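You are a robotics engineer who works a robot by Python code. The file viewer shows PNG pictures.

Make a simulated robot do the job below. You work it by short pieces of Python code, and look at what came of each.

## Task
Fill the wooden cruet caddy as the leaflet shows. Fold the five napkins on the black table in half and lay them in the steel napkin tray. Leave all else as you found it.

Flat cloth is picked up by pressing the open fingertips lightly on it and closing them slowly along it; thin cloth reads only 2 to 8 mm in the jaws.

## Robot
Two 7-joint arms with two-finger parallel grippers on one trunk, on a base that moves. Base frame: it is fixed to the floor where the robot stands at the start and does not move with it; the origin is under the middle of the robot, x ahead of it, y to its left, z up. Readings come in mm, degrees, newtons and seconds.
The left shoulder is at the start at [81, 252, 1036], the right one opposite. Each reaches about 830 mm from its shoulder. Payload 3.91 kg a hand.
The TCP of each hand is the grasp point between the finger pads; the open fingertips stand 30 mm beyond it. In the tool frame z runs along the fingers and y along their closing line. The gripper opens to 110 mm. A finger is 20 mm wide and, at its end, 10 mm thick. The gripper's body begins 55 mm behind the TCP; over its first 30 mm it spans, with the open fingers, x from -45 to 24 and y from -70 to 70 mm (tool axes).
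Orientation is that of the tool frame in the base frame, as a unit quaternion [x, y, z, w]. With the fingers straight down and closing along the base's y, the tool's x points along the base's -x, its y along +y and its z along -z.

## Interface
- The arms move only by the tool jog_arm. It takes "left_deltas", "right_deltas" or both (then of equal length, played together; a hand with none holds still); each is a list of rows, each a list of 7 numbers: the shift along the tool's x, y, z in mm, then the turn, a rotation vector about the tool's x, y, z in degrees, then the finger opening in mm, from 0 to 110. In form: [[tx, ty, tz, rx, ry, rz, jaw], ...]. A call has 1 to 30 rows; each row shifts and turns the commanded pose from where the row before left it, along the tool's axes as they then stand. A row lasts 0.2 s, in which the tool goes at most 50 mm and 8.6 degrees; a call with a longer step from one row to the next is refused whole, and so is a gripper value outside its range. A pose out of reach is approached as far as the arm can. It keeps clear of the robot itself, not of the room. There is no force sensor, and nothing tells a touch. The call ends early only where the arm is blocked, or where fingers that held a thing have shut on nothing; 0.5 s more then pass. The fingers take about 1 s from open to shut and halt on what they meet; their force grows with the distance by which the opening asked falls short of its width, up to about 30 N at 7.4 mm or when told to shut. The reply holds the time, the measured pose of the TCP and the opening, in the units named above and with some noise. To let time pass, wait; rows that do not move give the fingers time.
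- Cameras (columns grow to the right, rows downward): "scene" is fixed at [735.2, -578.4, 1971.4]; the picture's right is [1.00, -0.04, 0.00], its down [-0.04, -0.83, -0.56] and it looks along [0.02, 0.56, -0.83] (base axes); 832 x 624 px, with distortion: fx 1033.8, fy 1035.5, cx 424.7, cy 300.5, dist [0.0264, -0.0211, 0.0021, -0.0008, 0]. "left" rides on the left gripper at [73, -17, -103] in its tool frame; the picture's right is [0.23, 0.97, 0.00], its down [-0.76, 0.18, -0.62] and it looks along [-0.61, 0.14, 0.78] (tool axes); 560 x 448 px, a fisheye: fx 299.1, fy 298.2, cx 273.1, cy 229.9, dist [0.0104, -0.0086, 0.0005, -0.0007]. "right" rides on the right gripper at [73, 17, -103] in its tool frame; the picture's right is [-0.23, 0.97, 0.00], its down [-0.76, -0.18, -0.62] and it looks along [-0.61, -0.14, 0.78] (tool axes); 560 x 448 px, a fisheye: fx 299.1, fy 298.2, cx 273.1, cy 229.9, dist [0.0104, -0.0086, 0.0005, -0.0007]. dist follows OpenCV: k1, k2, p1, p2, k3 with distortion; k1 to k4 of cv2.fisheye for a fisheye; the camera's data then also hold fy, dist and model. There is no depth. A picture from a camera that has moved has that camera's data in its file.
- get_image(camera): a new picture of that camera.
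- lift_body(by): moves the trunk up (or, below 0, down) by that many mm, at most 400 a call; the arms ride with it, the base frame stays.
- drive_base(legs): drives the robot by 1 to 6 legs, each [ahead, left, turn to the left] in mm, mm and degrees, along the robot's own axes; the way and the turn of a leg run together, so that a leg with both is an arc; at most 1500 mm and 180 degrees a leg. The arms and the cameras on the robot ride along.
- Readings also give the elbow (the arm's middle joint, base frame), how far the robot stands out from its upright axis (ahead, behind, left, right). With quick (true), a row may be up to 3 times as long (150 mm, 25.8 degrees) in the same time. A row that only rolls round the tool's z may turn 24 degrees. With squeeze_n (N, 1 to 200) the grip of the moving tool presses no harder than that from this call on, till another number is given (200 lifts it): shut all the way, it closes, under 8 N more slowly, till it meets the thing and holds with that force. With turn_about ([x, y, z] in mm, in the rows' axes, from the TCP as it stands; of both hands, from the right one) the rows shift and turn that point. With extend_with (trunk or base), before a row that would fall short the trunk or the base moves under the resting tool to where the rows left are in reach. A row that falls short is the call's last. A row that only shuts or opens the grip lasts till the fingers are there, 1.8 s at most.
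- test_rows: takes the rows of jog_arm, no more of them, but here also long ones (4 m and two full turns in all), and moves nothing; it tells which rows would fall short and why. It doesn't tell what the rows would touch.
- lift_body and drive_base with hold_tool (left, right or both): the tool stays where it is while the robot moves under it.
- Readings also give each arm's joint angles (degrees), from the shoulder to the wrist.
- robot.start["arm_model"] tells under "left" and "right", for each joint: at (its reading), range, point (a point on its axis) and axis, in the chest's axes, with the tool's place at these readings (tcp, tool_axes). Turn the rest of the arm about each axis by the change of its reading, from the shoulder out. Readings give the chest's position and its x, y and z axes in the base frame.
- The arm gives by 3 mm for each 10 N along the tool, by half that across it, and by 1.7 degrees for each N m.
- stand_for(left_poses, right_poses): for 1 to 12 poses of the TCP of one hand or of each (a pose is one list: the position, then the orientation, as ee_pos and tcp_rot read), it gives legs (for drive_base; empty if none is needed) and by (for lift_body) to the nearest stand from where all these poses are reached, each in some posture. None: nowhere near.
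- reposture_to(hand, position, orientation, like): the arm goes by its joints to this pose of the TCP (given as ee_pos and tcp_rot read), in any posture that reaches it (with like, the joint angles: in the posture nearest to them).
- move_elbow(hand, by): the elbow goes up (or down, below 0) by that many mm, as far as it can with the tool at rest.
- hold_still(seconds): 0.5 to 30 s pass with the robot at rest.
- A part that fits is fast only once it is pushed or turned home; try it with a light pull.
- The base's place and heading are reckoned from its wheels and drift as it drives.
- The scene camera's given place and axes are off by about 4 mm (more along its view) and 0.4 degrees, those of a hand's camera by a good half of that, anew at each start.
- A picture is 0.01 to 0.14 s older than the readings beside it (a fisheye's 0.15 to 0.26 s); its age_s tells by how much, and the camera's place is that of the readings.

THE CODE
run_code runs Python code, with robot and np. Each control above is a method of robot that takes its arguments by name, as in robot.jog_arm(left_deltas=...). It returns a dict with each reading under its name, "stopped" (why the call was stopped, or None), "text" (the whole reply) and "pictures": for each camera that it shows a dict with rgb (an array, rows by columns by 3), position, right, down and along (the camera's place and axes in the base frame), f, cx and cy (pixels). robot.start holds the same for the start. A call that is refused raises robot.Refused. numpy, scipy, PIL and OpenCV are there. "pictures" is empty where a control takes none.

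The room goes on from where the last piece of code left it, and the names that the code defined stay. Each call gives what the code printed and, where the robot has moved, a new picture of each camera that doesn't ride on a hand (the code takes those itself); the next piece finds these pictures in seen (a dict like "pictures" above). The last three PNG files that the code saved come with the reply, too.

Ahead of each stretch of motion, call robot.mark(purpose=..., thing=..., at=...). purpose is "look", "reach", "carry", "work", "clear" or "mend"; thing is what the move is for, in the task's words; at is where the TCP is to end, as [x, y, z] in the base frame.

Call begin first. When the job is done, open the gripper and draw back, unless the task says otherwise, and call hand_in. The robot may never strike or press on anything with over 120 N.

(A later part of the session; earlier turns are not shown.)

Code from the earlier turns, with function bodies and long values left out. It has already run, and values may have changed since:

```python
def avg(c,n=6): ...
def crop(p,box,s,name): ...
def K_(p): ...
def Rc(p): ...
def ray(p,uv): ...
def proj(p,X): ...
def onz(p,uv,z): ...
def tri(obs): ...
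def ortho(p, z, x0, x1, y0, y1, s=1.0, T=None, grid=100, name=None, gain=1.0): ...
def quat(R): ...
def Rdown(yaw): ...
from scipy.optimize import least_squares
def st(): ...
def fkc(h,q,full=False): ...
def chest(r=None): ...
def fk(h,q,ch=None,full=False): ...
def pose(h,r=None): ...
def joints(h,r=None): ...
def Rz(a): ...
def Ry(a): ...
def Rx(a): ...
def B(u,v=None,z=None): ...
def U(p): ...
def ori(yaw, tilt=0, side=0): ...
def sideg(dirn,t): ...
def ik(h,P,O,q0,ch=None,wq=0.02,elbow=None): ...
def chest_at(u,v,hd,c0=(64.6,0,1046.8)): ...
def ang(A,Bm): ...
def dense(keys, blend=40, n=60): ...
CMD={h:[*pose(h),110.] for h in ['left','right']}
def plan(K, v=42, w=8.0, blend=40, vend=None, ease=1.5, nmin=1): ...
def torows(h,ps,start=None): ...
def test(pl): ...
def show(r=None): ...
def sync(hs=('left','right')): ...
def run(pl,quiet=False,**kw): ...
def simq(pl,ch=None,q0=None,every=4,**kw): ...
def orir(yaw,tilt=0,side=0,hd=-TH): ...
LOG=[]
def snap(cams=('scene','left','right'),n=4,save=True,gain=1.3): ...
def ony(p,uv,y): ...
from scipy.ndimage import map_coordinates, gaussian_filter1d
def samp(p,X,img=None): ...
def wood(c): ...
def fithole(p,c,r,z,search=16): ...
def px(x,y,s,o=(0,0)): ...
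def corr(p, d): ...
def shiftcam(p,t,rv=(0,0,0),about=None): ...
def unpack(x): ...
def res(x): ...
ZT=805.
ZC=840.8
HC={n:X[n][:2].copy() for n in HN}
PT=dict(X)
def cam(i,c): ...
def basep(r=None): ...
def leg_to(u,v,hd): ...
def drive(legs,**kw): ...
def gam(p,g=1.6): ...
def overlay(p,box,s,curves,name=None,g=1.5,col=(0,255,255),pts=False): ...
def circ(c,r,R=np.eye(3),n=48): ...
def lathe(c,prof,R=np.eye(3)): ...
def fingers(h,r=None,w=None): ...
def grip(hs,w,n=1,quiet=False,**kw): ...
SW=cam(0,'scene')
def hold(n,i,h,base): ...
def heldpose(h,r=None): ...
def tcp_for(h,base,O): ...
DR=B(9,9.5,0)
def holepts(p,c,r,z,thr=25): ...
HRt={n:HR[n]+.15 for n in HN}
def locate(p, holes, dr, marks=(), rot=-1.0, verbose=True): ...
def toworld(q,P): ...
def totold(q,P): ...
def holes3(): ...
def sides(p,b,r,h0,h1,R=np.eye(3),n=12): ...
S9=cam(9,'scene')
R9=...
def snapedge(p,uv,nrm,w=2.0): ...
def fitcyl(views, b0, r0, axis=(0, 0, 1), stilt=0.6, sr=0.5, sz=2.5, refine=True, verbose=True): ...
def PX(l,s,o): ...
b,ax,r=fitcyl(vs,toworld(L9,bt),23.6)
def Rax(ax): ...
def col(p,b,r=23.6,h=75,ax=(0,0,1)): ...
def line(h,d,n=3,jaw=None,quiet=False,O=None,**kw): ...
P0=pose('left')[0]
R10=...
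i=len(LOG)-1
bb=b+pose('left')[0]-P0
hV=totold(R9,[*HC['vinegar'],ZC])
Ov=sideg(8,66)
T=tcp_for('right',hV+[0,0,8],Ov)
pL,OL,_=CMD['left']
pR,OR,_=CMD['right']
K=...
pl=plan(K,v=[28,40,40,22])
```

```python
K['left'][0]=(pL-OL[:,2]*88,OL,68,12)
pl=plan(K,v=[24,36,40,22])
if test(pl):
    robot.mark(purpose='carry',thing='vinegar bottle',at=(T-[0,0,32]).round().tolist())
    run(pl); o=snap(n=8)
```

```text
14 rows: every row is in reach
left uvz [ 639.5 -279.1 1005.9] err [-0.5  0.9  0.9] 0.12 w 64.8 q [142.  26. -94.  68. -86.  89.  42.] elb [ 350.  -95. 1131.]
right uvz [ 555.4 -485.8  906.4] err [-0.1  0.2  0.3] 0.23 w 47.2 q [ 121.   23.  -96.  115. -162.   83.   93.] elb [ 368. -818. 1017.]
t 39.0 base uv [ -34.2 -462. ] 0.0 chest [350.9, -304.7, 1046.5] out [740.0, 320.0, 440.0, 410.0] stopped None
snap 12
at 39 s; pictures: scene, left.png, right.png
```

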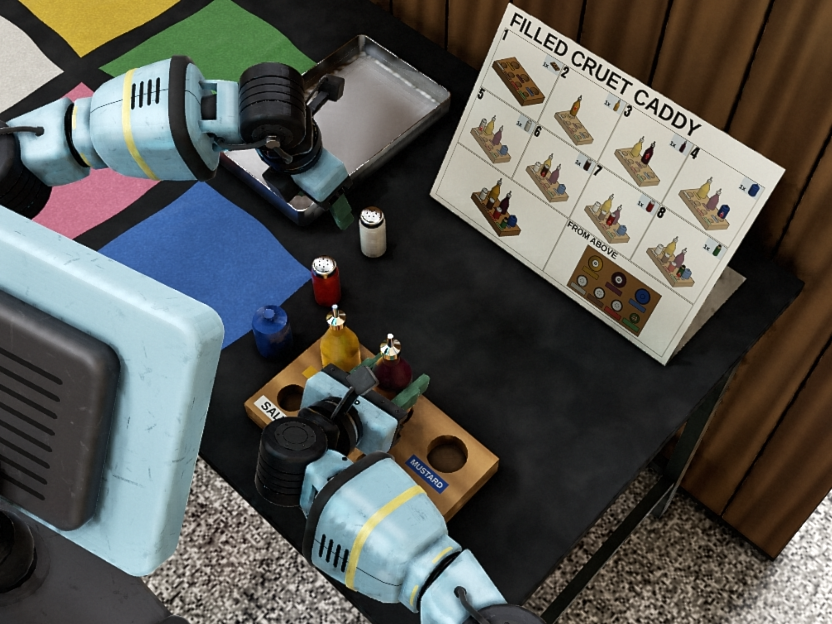

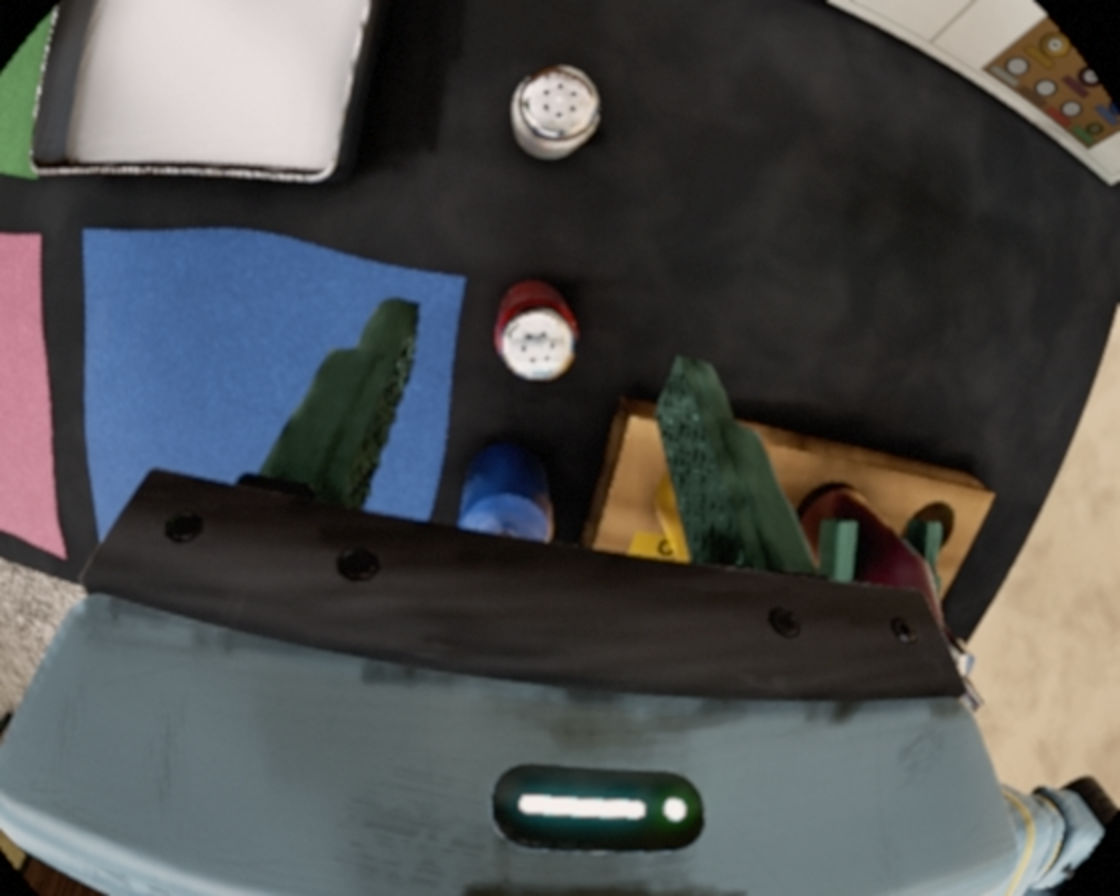

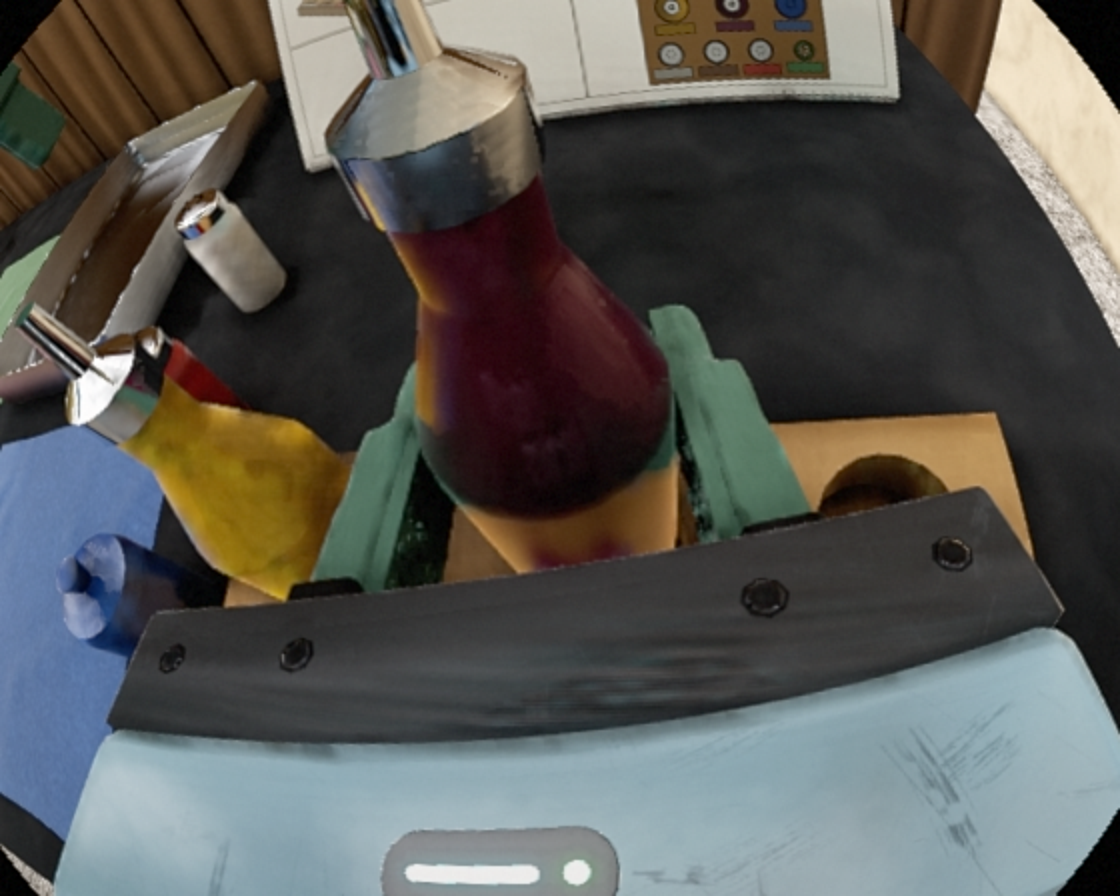

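```python
EDG={'far':('cFL','cFR'),'right':('cFR','cNR'),'near':('cNR','cNL'),'left':('cNL','cFL')}
def edgepts(p,n,t0,t1,N=14,w=3.5):
    a,b_=PT[EDG[n][0]],PT[EDG[n][1]]; d=(b_-a)/np.linalg.norm(b_-a); nr=np.array([-d[1],d[0],0]); rr=np.arange(-w,w+.01,.2)
    X=a+np.linspace(t0,t1,N)[:,None,None]*(b_-a)+rr[None,:,None]*nr
    I=samp(p,X)[...,0]; g=np.abs(gaussian_filter1d(I,3,axis=1,order=1,mode='nearest')); j=g.argmax(1); ok=(j>1)&(j<len(rr)-2)&(g.max(1)>.7)
    return proj(p,X[np.arange(N),j][ok]) if ok.any() else np.zeros((0,2))
# refine caddy outline from the first scene picture
LN={}
for n in EDG:
    Q=onz(SW,edgepts(SW,n,.08,.92,30),ZC)[:,:2]; c=Q.mean(0); d=np.linalg.svd(Q-c)[2][0]; LN[n]=(c,np.array([-d[1],d[0]])); print(n,len(Q),np.std((Q-c)@LN[n][1]).round(2))
for k,(a_,b_) in {'cFL':('far','left'),'cFR':('far','right'),'cNR':('near','right'),'cNL':('near','left')}.items():
    PT[k][:2]=np.linalg.solve([LN[a_][1],LN[b_][1]],[LN[a_][0]@LN[a_][1],LN[b_][0]@LN[b_][1]]); print(k,U(PT[k]))
def locate(p,holes,dr,marks=(),edges=(),rot=-1.2,verbose=True):
    about=np.array([*HC['vinegar'],ZC])
    mk=lambda x: shiftcam(p,x[:3],x[3:6],about+dr)
    x0=np.r_[-dr,0,0,rot,0]; x=x0.copy()
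    for it in range(4):
        q=mk(x); E={n:holepts(q,HC[n],HRt[n],ZC) for n in holes}; F=[(n,edgepts(q,n,a,b)) for n,a,b in edges]
        def f(x):
            q=mk(x); e=[(x[:2]-x0[:2])/10,[x[2]/2],x[3:5]/.3,[(x[5]-rot)/.6,x[6]/.3]]
            for n,uv in E.items():
                if len(uv): e.append((np.linalg.norm(onz(q,uv,ZC)[:,:2]-HC[n],axis=1)-HRt[n]-x[6])/.4)
            for n,uv in F:
                if len(uv): e.append((onz(q,uv,ZC)[:,:2]-LN[n][0])@LN[n][1]/.7)
            for n,uv in marks: e.append((proj(q,PT[n])[0]-uv)/1.0)
            return np.concatenate(e)
        s=least_squares(f,x,loss='soft_l1',f_scale=1.5); x=s.x
    if verbose: print('cam shift uv',U(x[:3]).round(2).tolist(),'rot',x[3:6].round(2).tolist(),'bias',round(x[6],2),{n:len(v) for n,v in list(E.items())+F},'rms',round(np.sqrt(np.mean(s.fun**2)),2))
    q=mk(x); q['x']=x; q['about']=about+dr; return q
DR=B(12.8,6.5,0)
S12=cam(12,'scene')
R12=locate(cam(12,'right'),['mustard'],DR,[('lfL',px(307,171,2)),('lfR',px(900,101,2)),('cFR',px(996,412,2))],[('far',.72,.97),('right',.05,.4)])
L12=locate(cam(12,'left'),['mustard','vinegar'],DR,[('bB',px(466,276,2)),('bC',px(82,228,2)),('pB',px(42,233,2)),('cFR',px(995,494,2)),('lfR',px(1113,185,2))],[('far',.4,.95),('right',.05,.5)])
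bt,Rb=heldpose('right'); print('told',U(bt),'via L',U(toworld(L12,bt)),'via R',U(toworld(R12,bt)),'hole',U([*HC['vinegar'],ZC]))
b=np.array([*HC['vinegar'],ZC+10])
overlay(S12,(345,325,445,435),11,holes3()+col(S12,b,24)+[b[None]+[0,0,156]],'a.png')
overlay(L12,(290,190,510,365),6.5,holes3()+col(L12,b,24)+[b[None]+[0,0,156]],'b.png')
overlay(R12,(190,170,530,310),4.5,holes3()+col(R12,b,24),'c.png')
```

```text
far 30 0.09
right 30 0.1
near 30 0.08
left 30 0.17
cFL [ 582.2 -353.1  840.8]
cFR [ 578.9 -632.8  840.8]
cNR [ 419.2 -631.4  840.8]
cNL [ 422.2 -351.8  840.8]
cam shift uv [-11.26, -5.68, 0.0] rot [0.06, -0.43, -1.17] bias -0.04 {'mustard': 23, 'far': 14, 'right': 14} rms 0.82
cam shift uv [-15.45, -8.33, -2.47] rot [0.41, 0.67, -1.32] bias -0.44 {'mustard': 36, 'vinegar': 22, 'far': 13, 'right': 14} rms 0.92
told [ 555.  -486.7  848.9] via L [ 539.5 -495.1  846.4] via R [ 543.7 -492.4  848.9] hole [ 542.5 -492.8  840.8]
at 39 s; pictures: a.png, b.png, c.png
```

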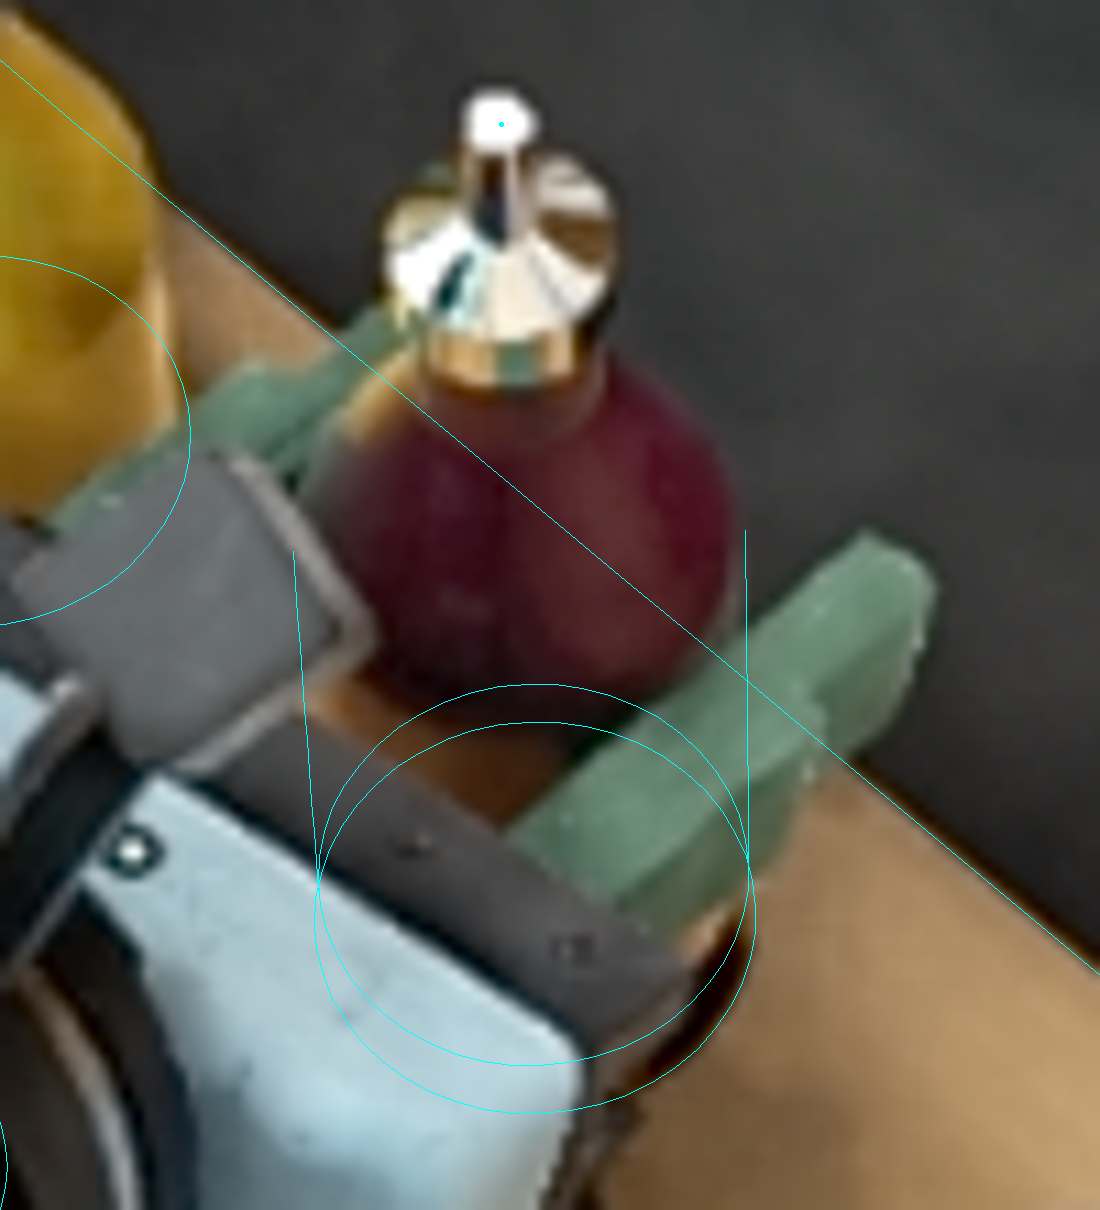

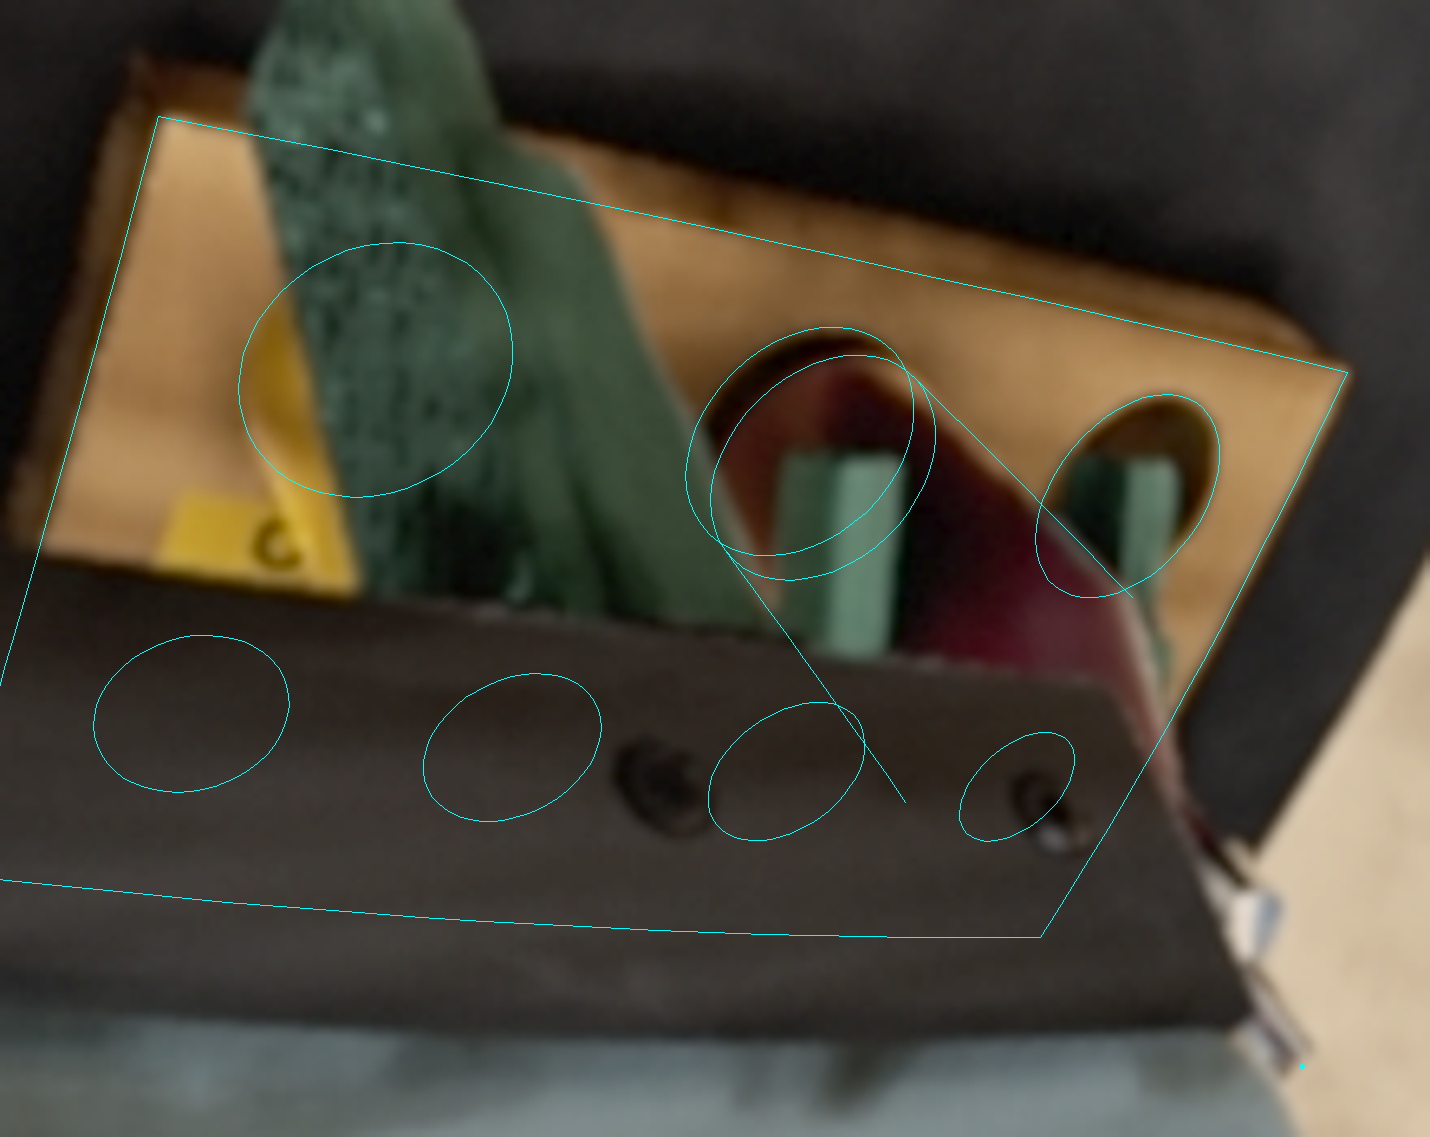

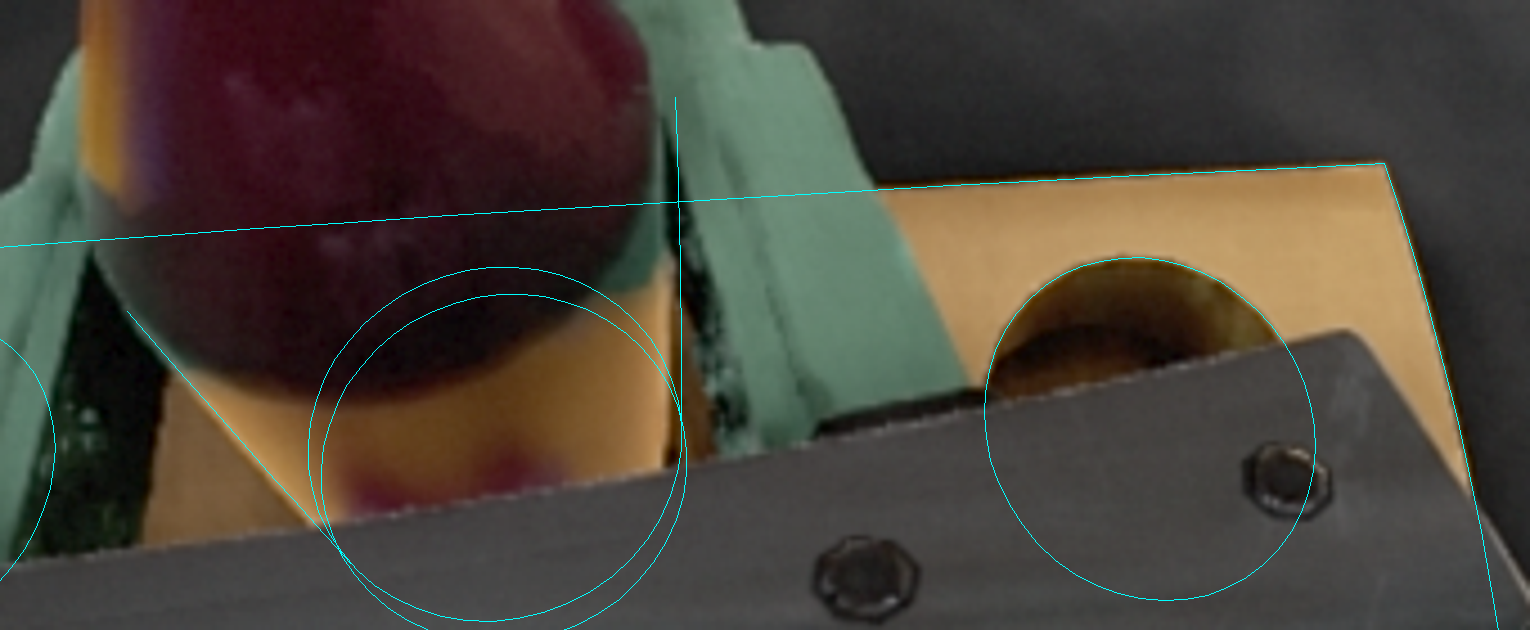

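```python
vs=[(S12,PX([(742,540),(745,600)],11,(345,325)),PX([(722,935),(690,968)],11,(345,325)),[(px(498,122,11,(345,325)),156)]),
(L12,PX([(935,402),(1000,468),(1100,565)],6.5,(290,190)),PX([(735,425),(790,378),(850,358)],6.5,(290,190)),[]),
(R12,PX([(200,400),(300,518),(670,290),(670,440)],4.5,(190,170)),[],[])]
b,ax,r=fitcyl(vs,toworld(R12,bt)+[0,0,2],23.9,refine=False,sr=.2,sz=1.2); b2,ax,r=fitcyl(vs,toworld(R12,bt)+[0,0,2],23.9,sr=.2,sz=1.2)
fitcyl([vs[0],vs[2]],toworld(R12,bt)+[0,0,2],23.9,sr=.2,sz=1.2)
print('need',U(np.array([*HC['vinegar'],ZC])-(b+b2)/2))
```

```text
bottom [542.62, -491.39, 852.01] tilt uv [0.02, -0.63] r 23.91 bias [0.04, -0.01, -0.0] sd [0.29, 0.46, 0.58, 0.28, 0.36] rms 0.65
bottom [542.26, -491.39, 851.3] tilt uv [0.13, -0.52] r 23.71 bias [-0.17, -0.12, -0.05] sd [0.39, 0.58, 0.64, 0.33, 0.38] rms 1.3
bottom [543.15, -491.23, 851.84] tilt uv [-0.37, -0.57] r 23.83 bias [-0.22, 0.03] sd [0.5, 0.91, 1.34, 0.31, 0.46] rms 0.78
need [  0.1  -1.4 -10.9]
at 39 s; pictures: none, as the robot has not moved
```

```python
def enter(h,d,dz1,dz2,n2=3):
    P,R,j=CMD[h]; d=np.array(d)
    ps=[(P+d+[0,0,-dz1*.6],R,j),(P+d+[0,0,-dz1],R,j)]+[(P+d+[0,0,-dz1-dz2*k/n2],R,j) for k in range(1,n2+1)]
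    return run({h:ps})
b=(b+b2)/2; P0=pose('right')[0]
enter('right',B(0,-1.3,0),6,10); o=snap(save=False); i=len(LOG)-1
bb=b+pose('right')[0]-P0; print(U(bb))
overlay(cam(i,'scene'),(345,325,445,435),8,col(S12,bb,24,75,ax)+[bb[None]+ax*156],'a.png')
overlay(cam(i,'right'),(0,0,560,320),2,[],'b.png')
```

```text
left uvz [ 639.4 -279.2 1005.5] err [-0.6  0.8  0.5] 0.04 w 64.8 q [142.  26. -94.  68. -86.  88.  42.] elb [ 350.  -94. 1131.]
right uvz [ 555.7 -487.2  890.8] err [0.3 0.1 0.7] 0.29 w 47.2 q [ 121.   23.  -99.  115. -164.   82.   95.] elb [ 368. -817. 1013.]
t 40.5 base uv [ -34. -462.] 0.0 chest [351.0, -304.5, 1046.6] out [740.0, 320.0, 440.0, 410.0] stopped None
snap 13
[ 542.8 -492.7  836.1]
at 40 s; pictures: scene, a.png, b.png
```

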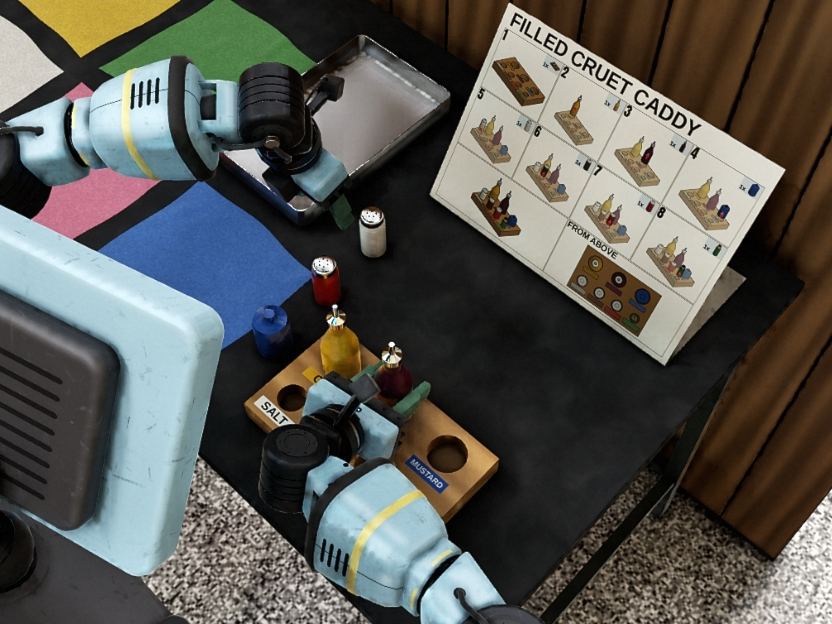

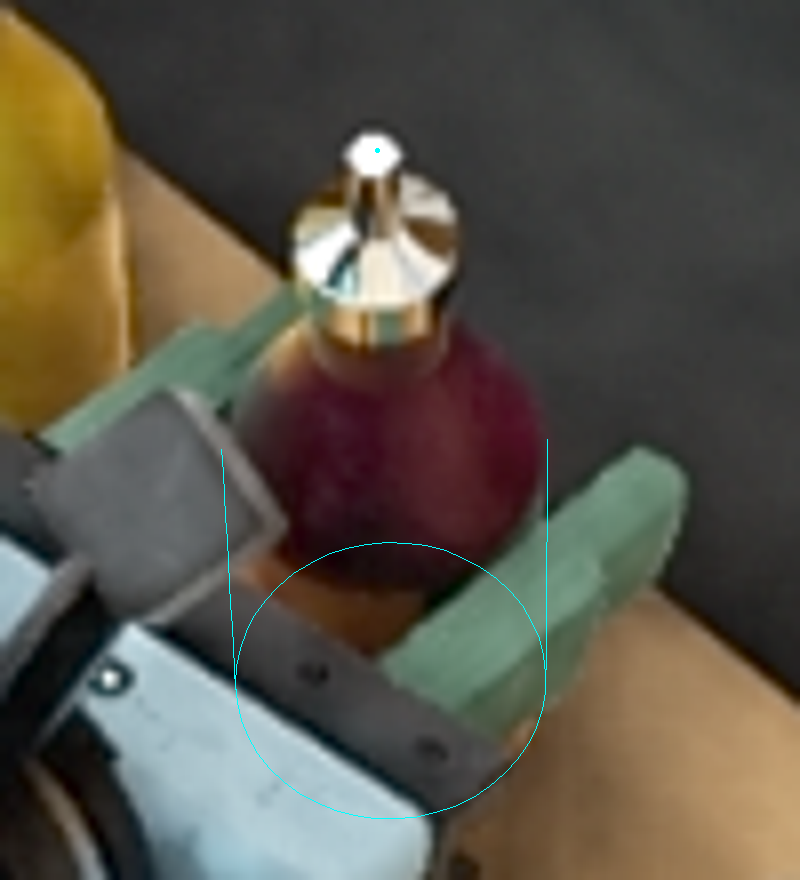

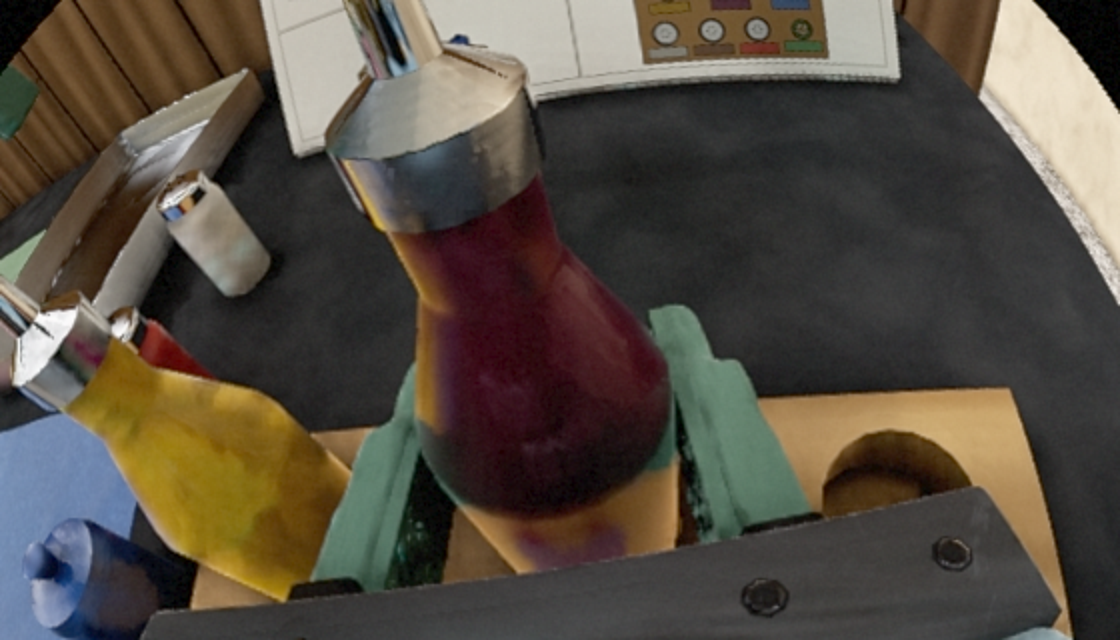

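```python
line('right',[0,0,-19],4); bb=b+pose('right')[0]-P0; print(U(bb))
MUS=[(2,24),(56,24),(72,7.5)]; SHK=[(2,18),(60,18),(72,15.5),(78,0.5)]
cv=lathe([*PT['musT'][:2],ZT],MUS)+lathe([*PT['salT'][:2],ZT],SHK)+lathe([*PT['papT'][:2],ZT],SHK)
overlay(S12,(235,190,415,380),6,cv,'a.png'); overlay(R12,(0,80,180,350),5,cv,'b.png'); overlay(L12,(200,10,340,290),5,cv,'c.png')
```

```text
left uvz [ 639.1 -279.1 1005.7] err [-0.9  0.9  0.7] 0.04 w 64.8 q [142.  26. -94.  68. -86.  88.  42.] elb [ 350.  -94. 1132.]
right uvz [ 555.7 -487.9  873.6] err [ 0.3 -0.6  2.5] 0.14 w 47.2 q [ 124.   21. -106.  114. -164.   80.  102.] elb [ 371. -810. 1032.]
t 41.8 base uv [ -34. -462.] 0.0 chest [350.7, -304.7, 1048.0] out [740.0, 320.0, 440.0, 410.0] stopped None
[ 542.8 -493.4  818.9]
at 42 s; pictures: scene, a.png, b.png, c.png
```

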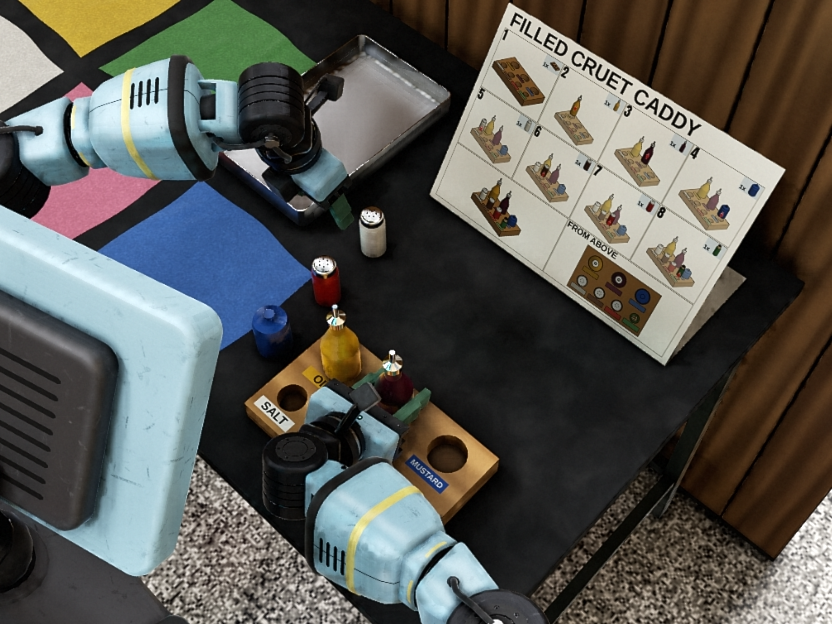

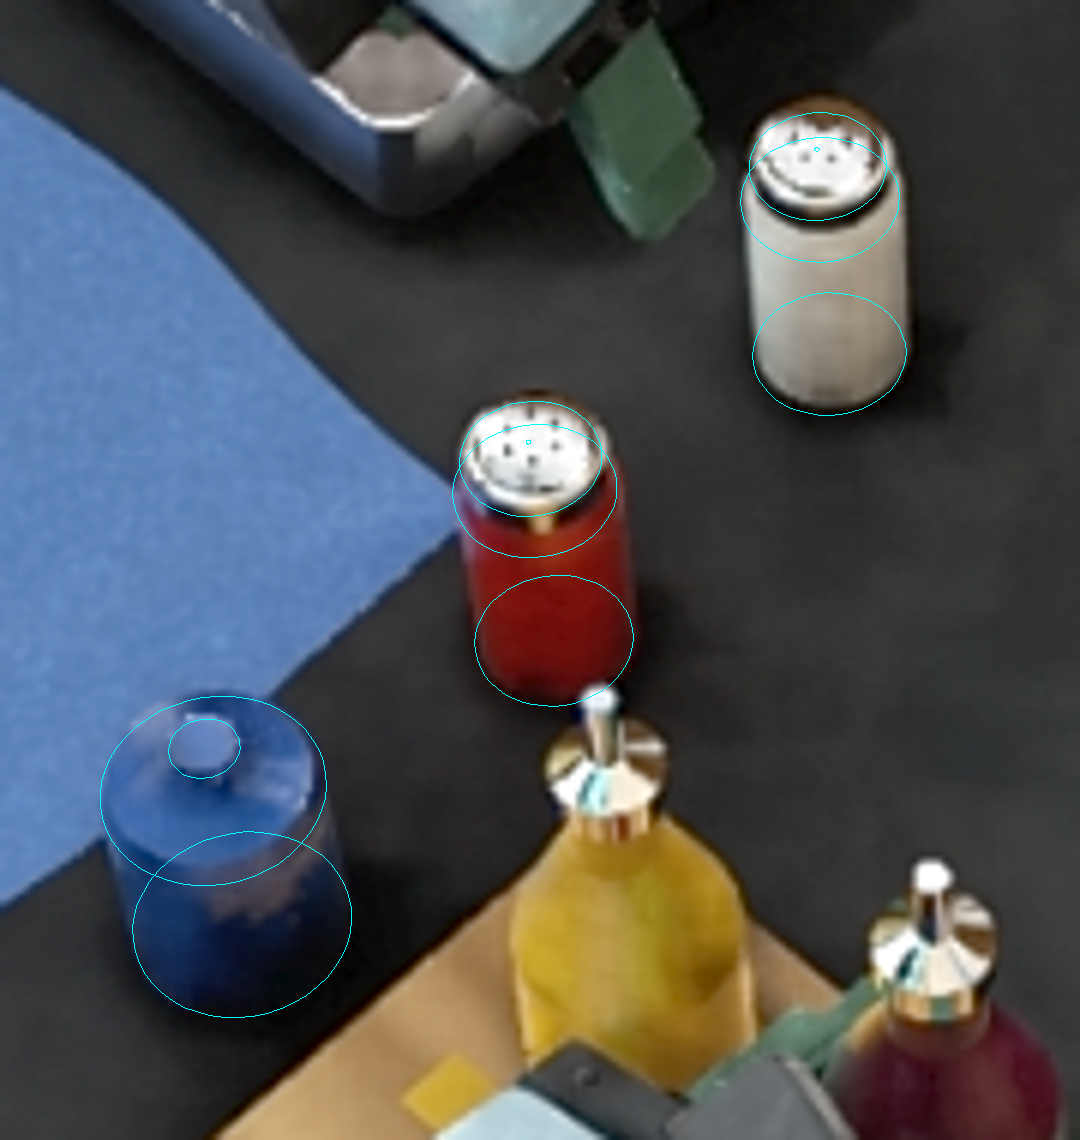

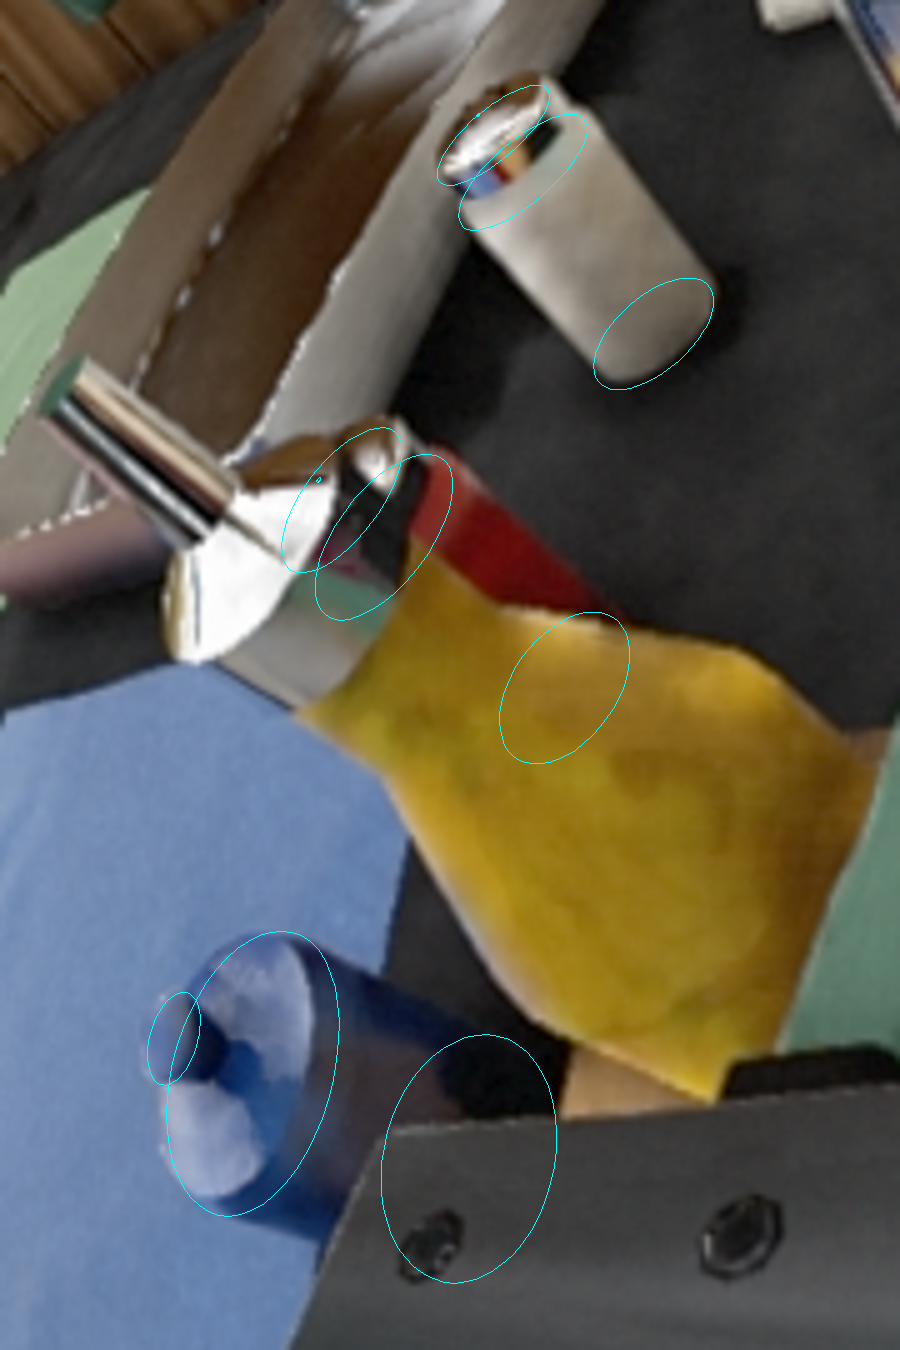

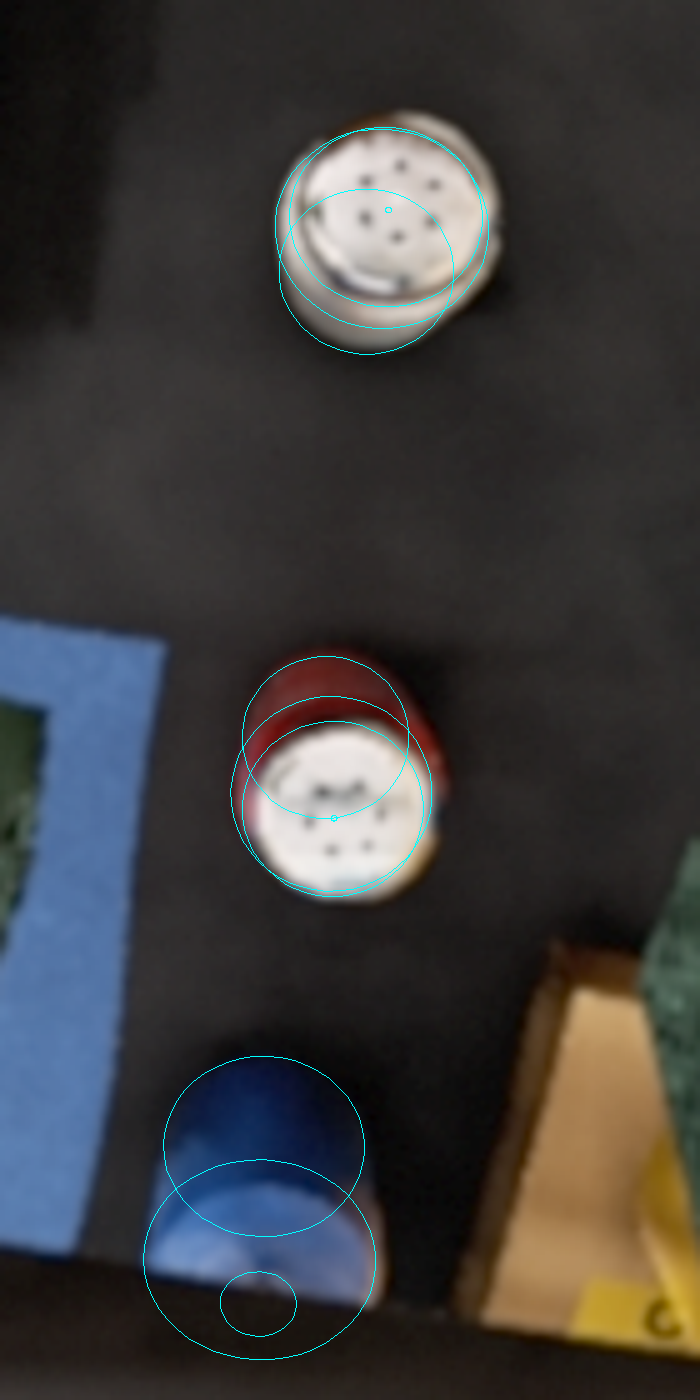

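```python
robot.mark(purpose='clear',thing='vinegar bottle',at=B(455,-480,945).round().tolist())
grip('right',68,quiet=True)
def topgrip(base,O,hz=61,s=12):
    f=O[:,2].copy(); f[2]=0
    return np.array(base)+[0,0,hz]-f*s
salW=np.array([*PT['salT'][:2],ZT])+B(0.5,-1.3,0)
sal=totold(L12,salW); sal[2]=ZT; print(U(sal))
Os=sideg(0,30); Gs=topgrip(sal,Os); pre=Gs-Os[:,2]*65
pL,OL,_=CMD['left']; pR,OR,_=CMD['right']
K={'right':[(pR-OR[:,2]*88,OR,68,12),(B(455,-475,950),sideg(5,45),70)],
   'left':[(pre-Os[:,2]*40,sideg(0,25),62),(pre,Os,60)]}
pl=plan(K,v=[24,30])
if test(pl):
    robot.mark(purpose='reach',thing='salt shaker',at=Gs.round().tolist())
    run(pl); o=snap(save=False); i=len(LOG)-1
    overlay(cam(i,'left'),(100,40,460,300),4,lathe(sal,SHK)+fingers('left'),'left.png')
    overlay(cam(i,'right'),(0,0,560,330),2.5,[],'right.png')
```

```text
[ 730.2 -273.7  805. ]
8 rows: every row is in reach
left uvz [ 691.  -273.1  922.2] err [-0.7  0.5 -0.1] 0.09 w 61.9 q [ 134.   28.  -98.   73. -103.   68.   49.] elb [ 354.  -80. 1086.]
right uvz [ 454.2 -475.3  950.9] err [-0.8 -0.3  0.9] 0.18 w 68.0 q [ 132.   18.  -88.  123. -126.   97.   98.] elb [ 372. -791. 1084.]
t 44.5 base uv [ -34.1 -462.1] 0.0 chest [350.8, -304.8, 1047.7] out [750.0, 320.0, 460.0, 390.0] stopped None
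snap 14
at 44 s; pictures: scene, left.png, right.png
```

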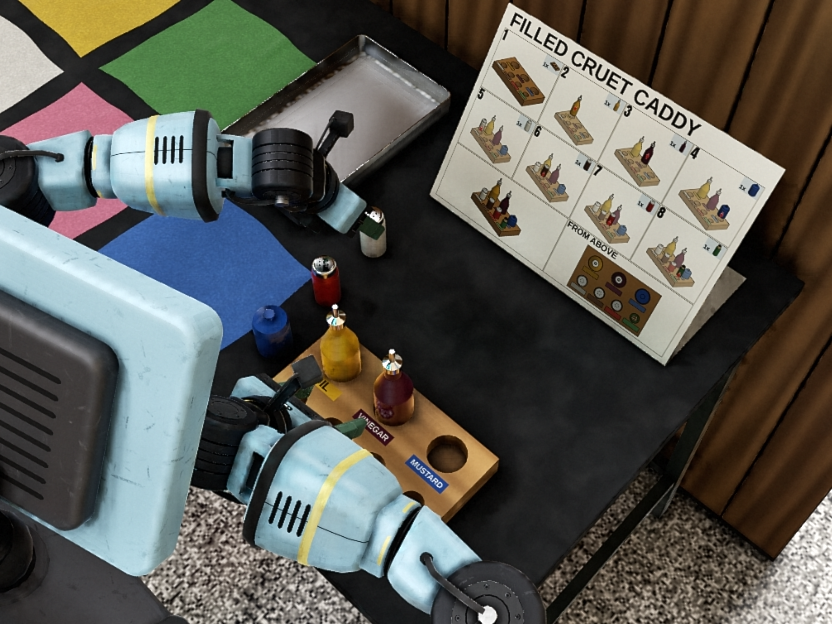

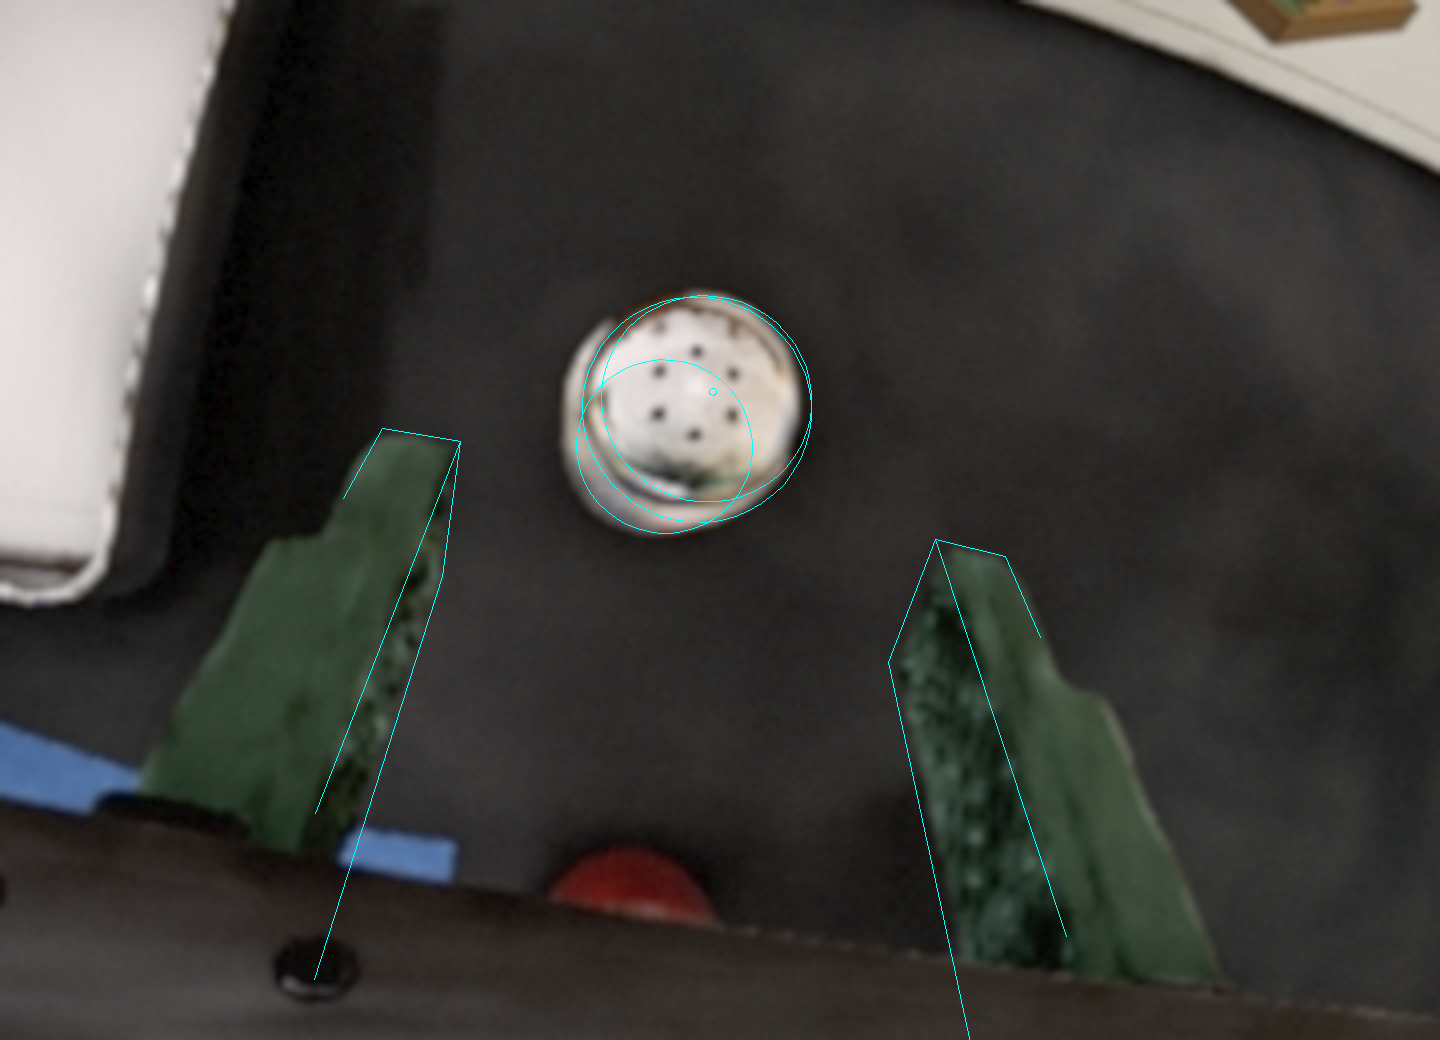

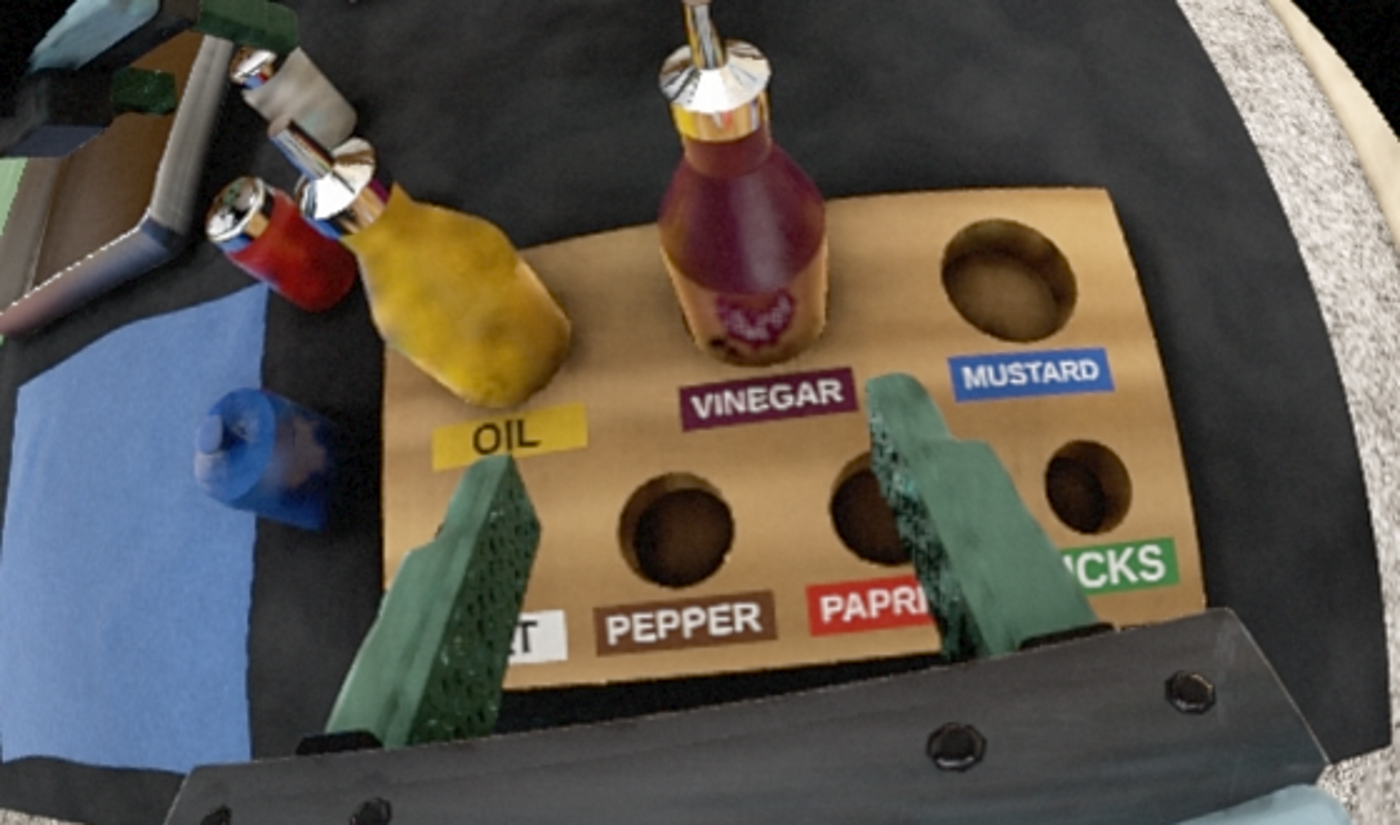

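```python
L14=cam(14,'left'); t=onz(L14,px(696,393,4,(100,40)),ZT+79)[0]; print(U(t))
sal=np.array([t[0],t[1],ZT]); Gs=topgrip(sal,Os)
run(plan({'left':[(Gs,Os,54)]},v=22),quiet=True); grip('left',0,squeeze_n=25); o=snap(save=False); i=len(LOG)-1
hold('salt',i,'left',sal); overlay(cam(i,'left'),(100,40,460,300),4,lathe(sal,SHK),'a.png')
R14=locate(cam(14,'right'),['mustard','pepper','picks','paprika'],DR,[],[('far',.7,.97),('right',.05,.85),('near',.5,.8),('left',.2,.7)])
musW=np.array([*PT['musT'][:2],ZT])+B(0.5,-.7,0); mus=totold(R14,musW); mus[2]=ZT; print(U(mus))
Om=sideg(-5,30); Gm=topgrip(mus,Om); pre=Gm-Om[:,2]*62
pR,OR,_=CMD['right']
K={'left':[(Gs+B(0,0,60),Os,0),(B(670,-150,965),Os,0),(B(620,-50,965),Os,0),(B(600,-30,965),Os,0)],
   'right':[(pR,OR,70),(pR+B(0,40,5),sideg(3,42),72),(pre+B(-25,-25,30),Om,74),(pre,Om,74)]}
pl=plan(K,v=[25,40,40,25]); ok=test(pl); simq(pl)
```

```text
[ 729.3 -271.3  884. ]
left uvz [ 722.5 -270.7  866.1] err [-0.9  0.6  0.1] 0.15 w 34.9 q [ 127.   24.  -99.   62. -104.   62.   44.] elb [ 368. -106. 1053.]
right uvz [ 454.3 -475.4  950.5] err [-0.7 -0.4  0.5] 0.27 w 68.0 q [ 132.   18.  -88.  123. -126.   97.   98.] elb [ 372. -791. 1084.]
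t 46.7 base uv [ -34.1 -462.1] 0.0 chest [350.9, -304.8, 1047.7] out [780.0, 320.0, 430.0, 390.0] stopped None
snap 15
cam shift uv [-11.12, -6.0, 1.6] rot [0.06, -0.24, -1.24] bias 0.02 {'mustard': 56, 'pepper': 60, 'picks': 56, 'paprika': 29, 'far': 14, 'right': 14, 'near': 14, 'left': 14} rms 0.47
[ 526.  -294.1  805. ]
12 rows: right hand would fall short: row 10, 11, 12 (row 10: the arm would meet the robot's body; short by 8.0 mm and 0.0 degrees; no clear posture reaches the last pose from here; it does with the base 71.0 mm ahead and 71.0 to the left; it does with the tool turned by [10.0, 8.0, 8.0] degrees about the base axes; with extend_with the robot looks for a place from which the rows are in reach)
left 0 [ 723. -271.  874.] [ 128.   24.  -98.   62. -104.   63.   43.] 0.0 elb [ 368. -106. 1056.]
left 4 [ 692. -200.  949.] [ 135.   36.  -96.   73. -100.   70.   40.] 0.0 elb [ 334.  -41. 1091.]
left 8 [627. -65. 965.] [138.  58. -95.  86. -97.  71.  30.] 0.0 elb [ 250.   53. 1085.]
left 11 [600. -30. 965.] [139.  64. -95.  89. -97.  72.  27.] 0.0 elb [ 219.   74. 1079.]
right 0 [ 455. -475.  950.] [ 132.   18.  -88.  123. -126.   97.   98.] 0.0 elb [ 372. -791. 1084.]
right 4 [ 455. -451.  953.] [ 132.   13.  -87.  119. -123.   98.   98.] 0.0 elb [ 377. -764. 1087.]
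right 8 [ 464. -333.  949.] [ 131.   -9.  -84.   87. -114.  100.   97.] 0.0 elb [ 371. -633. 1081.]
right 11 [ 489. -291.  920.] [ 129.  -17.  -87.   71. -116.   95.   92.] 0.0 elb [ 358. -588. 1066.]
at 47 s; pictures: scene, a.png
```

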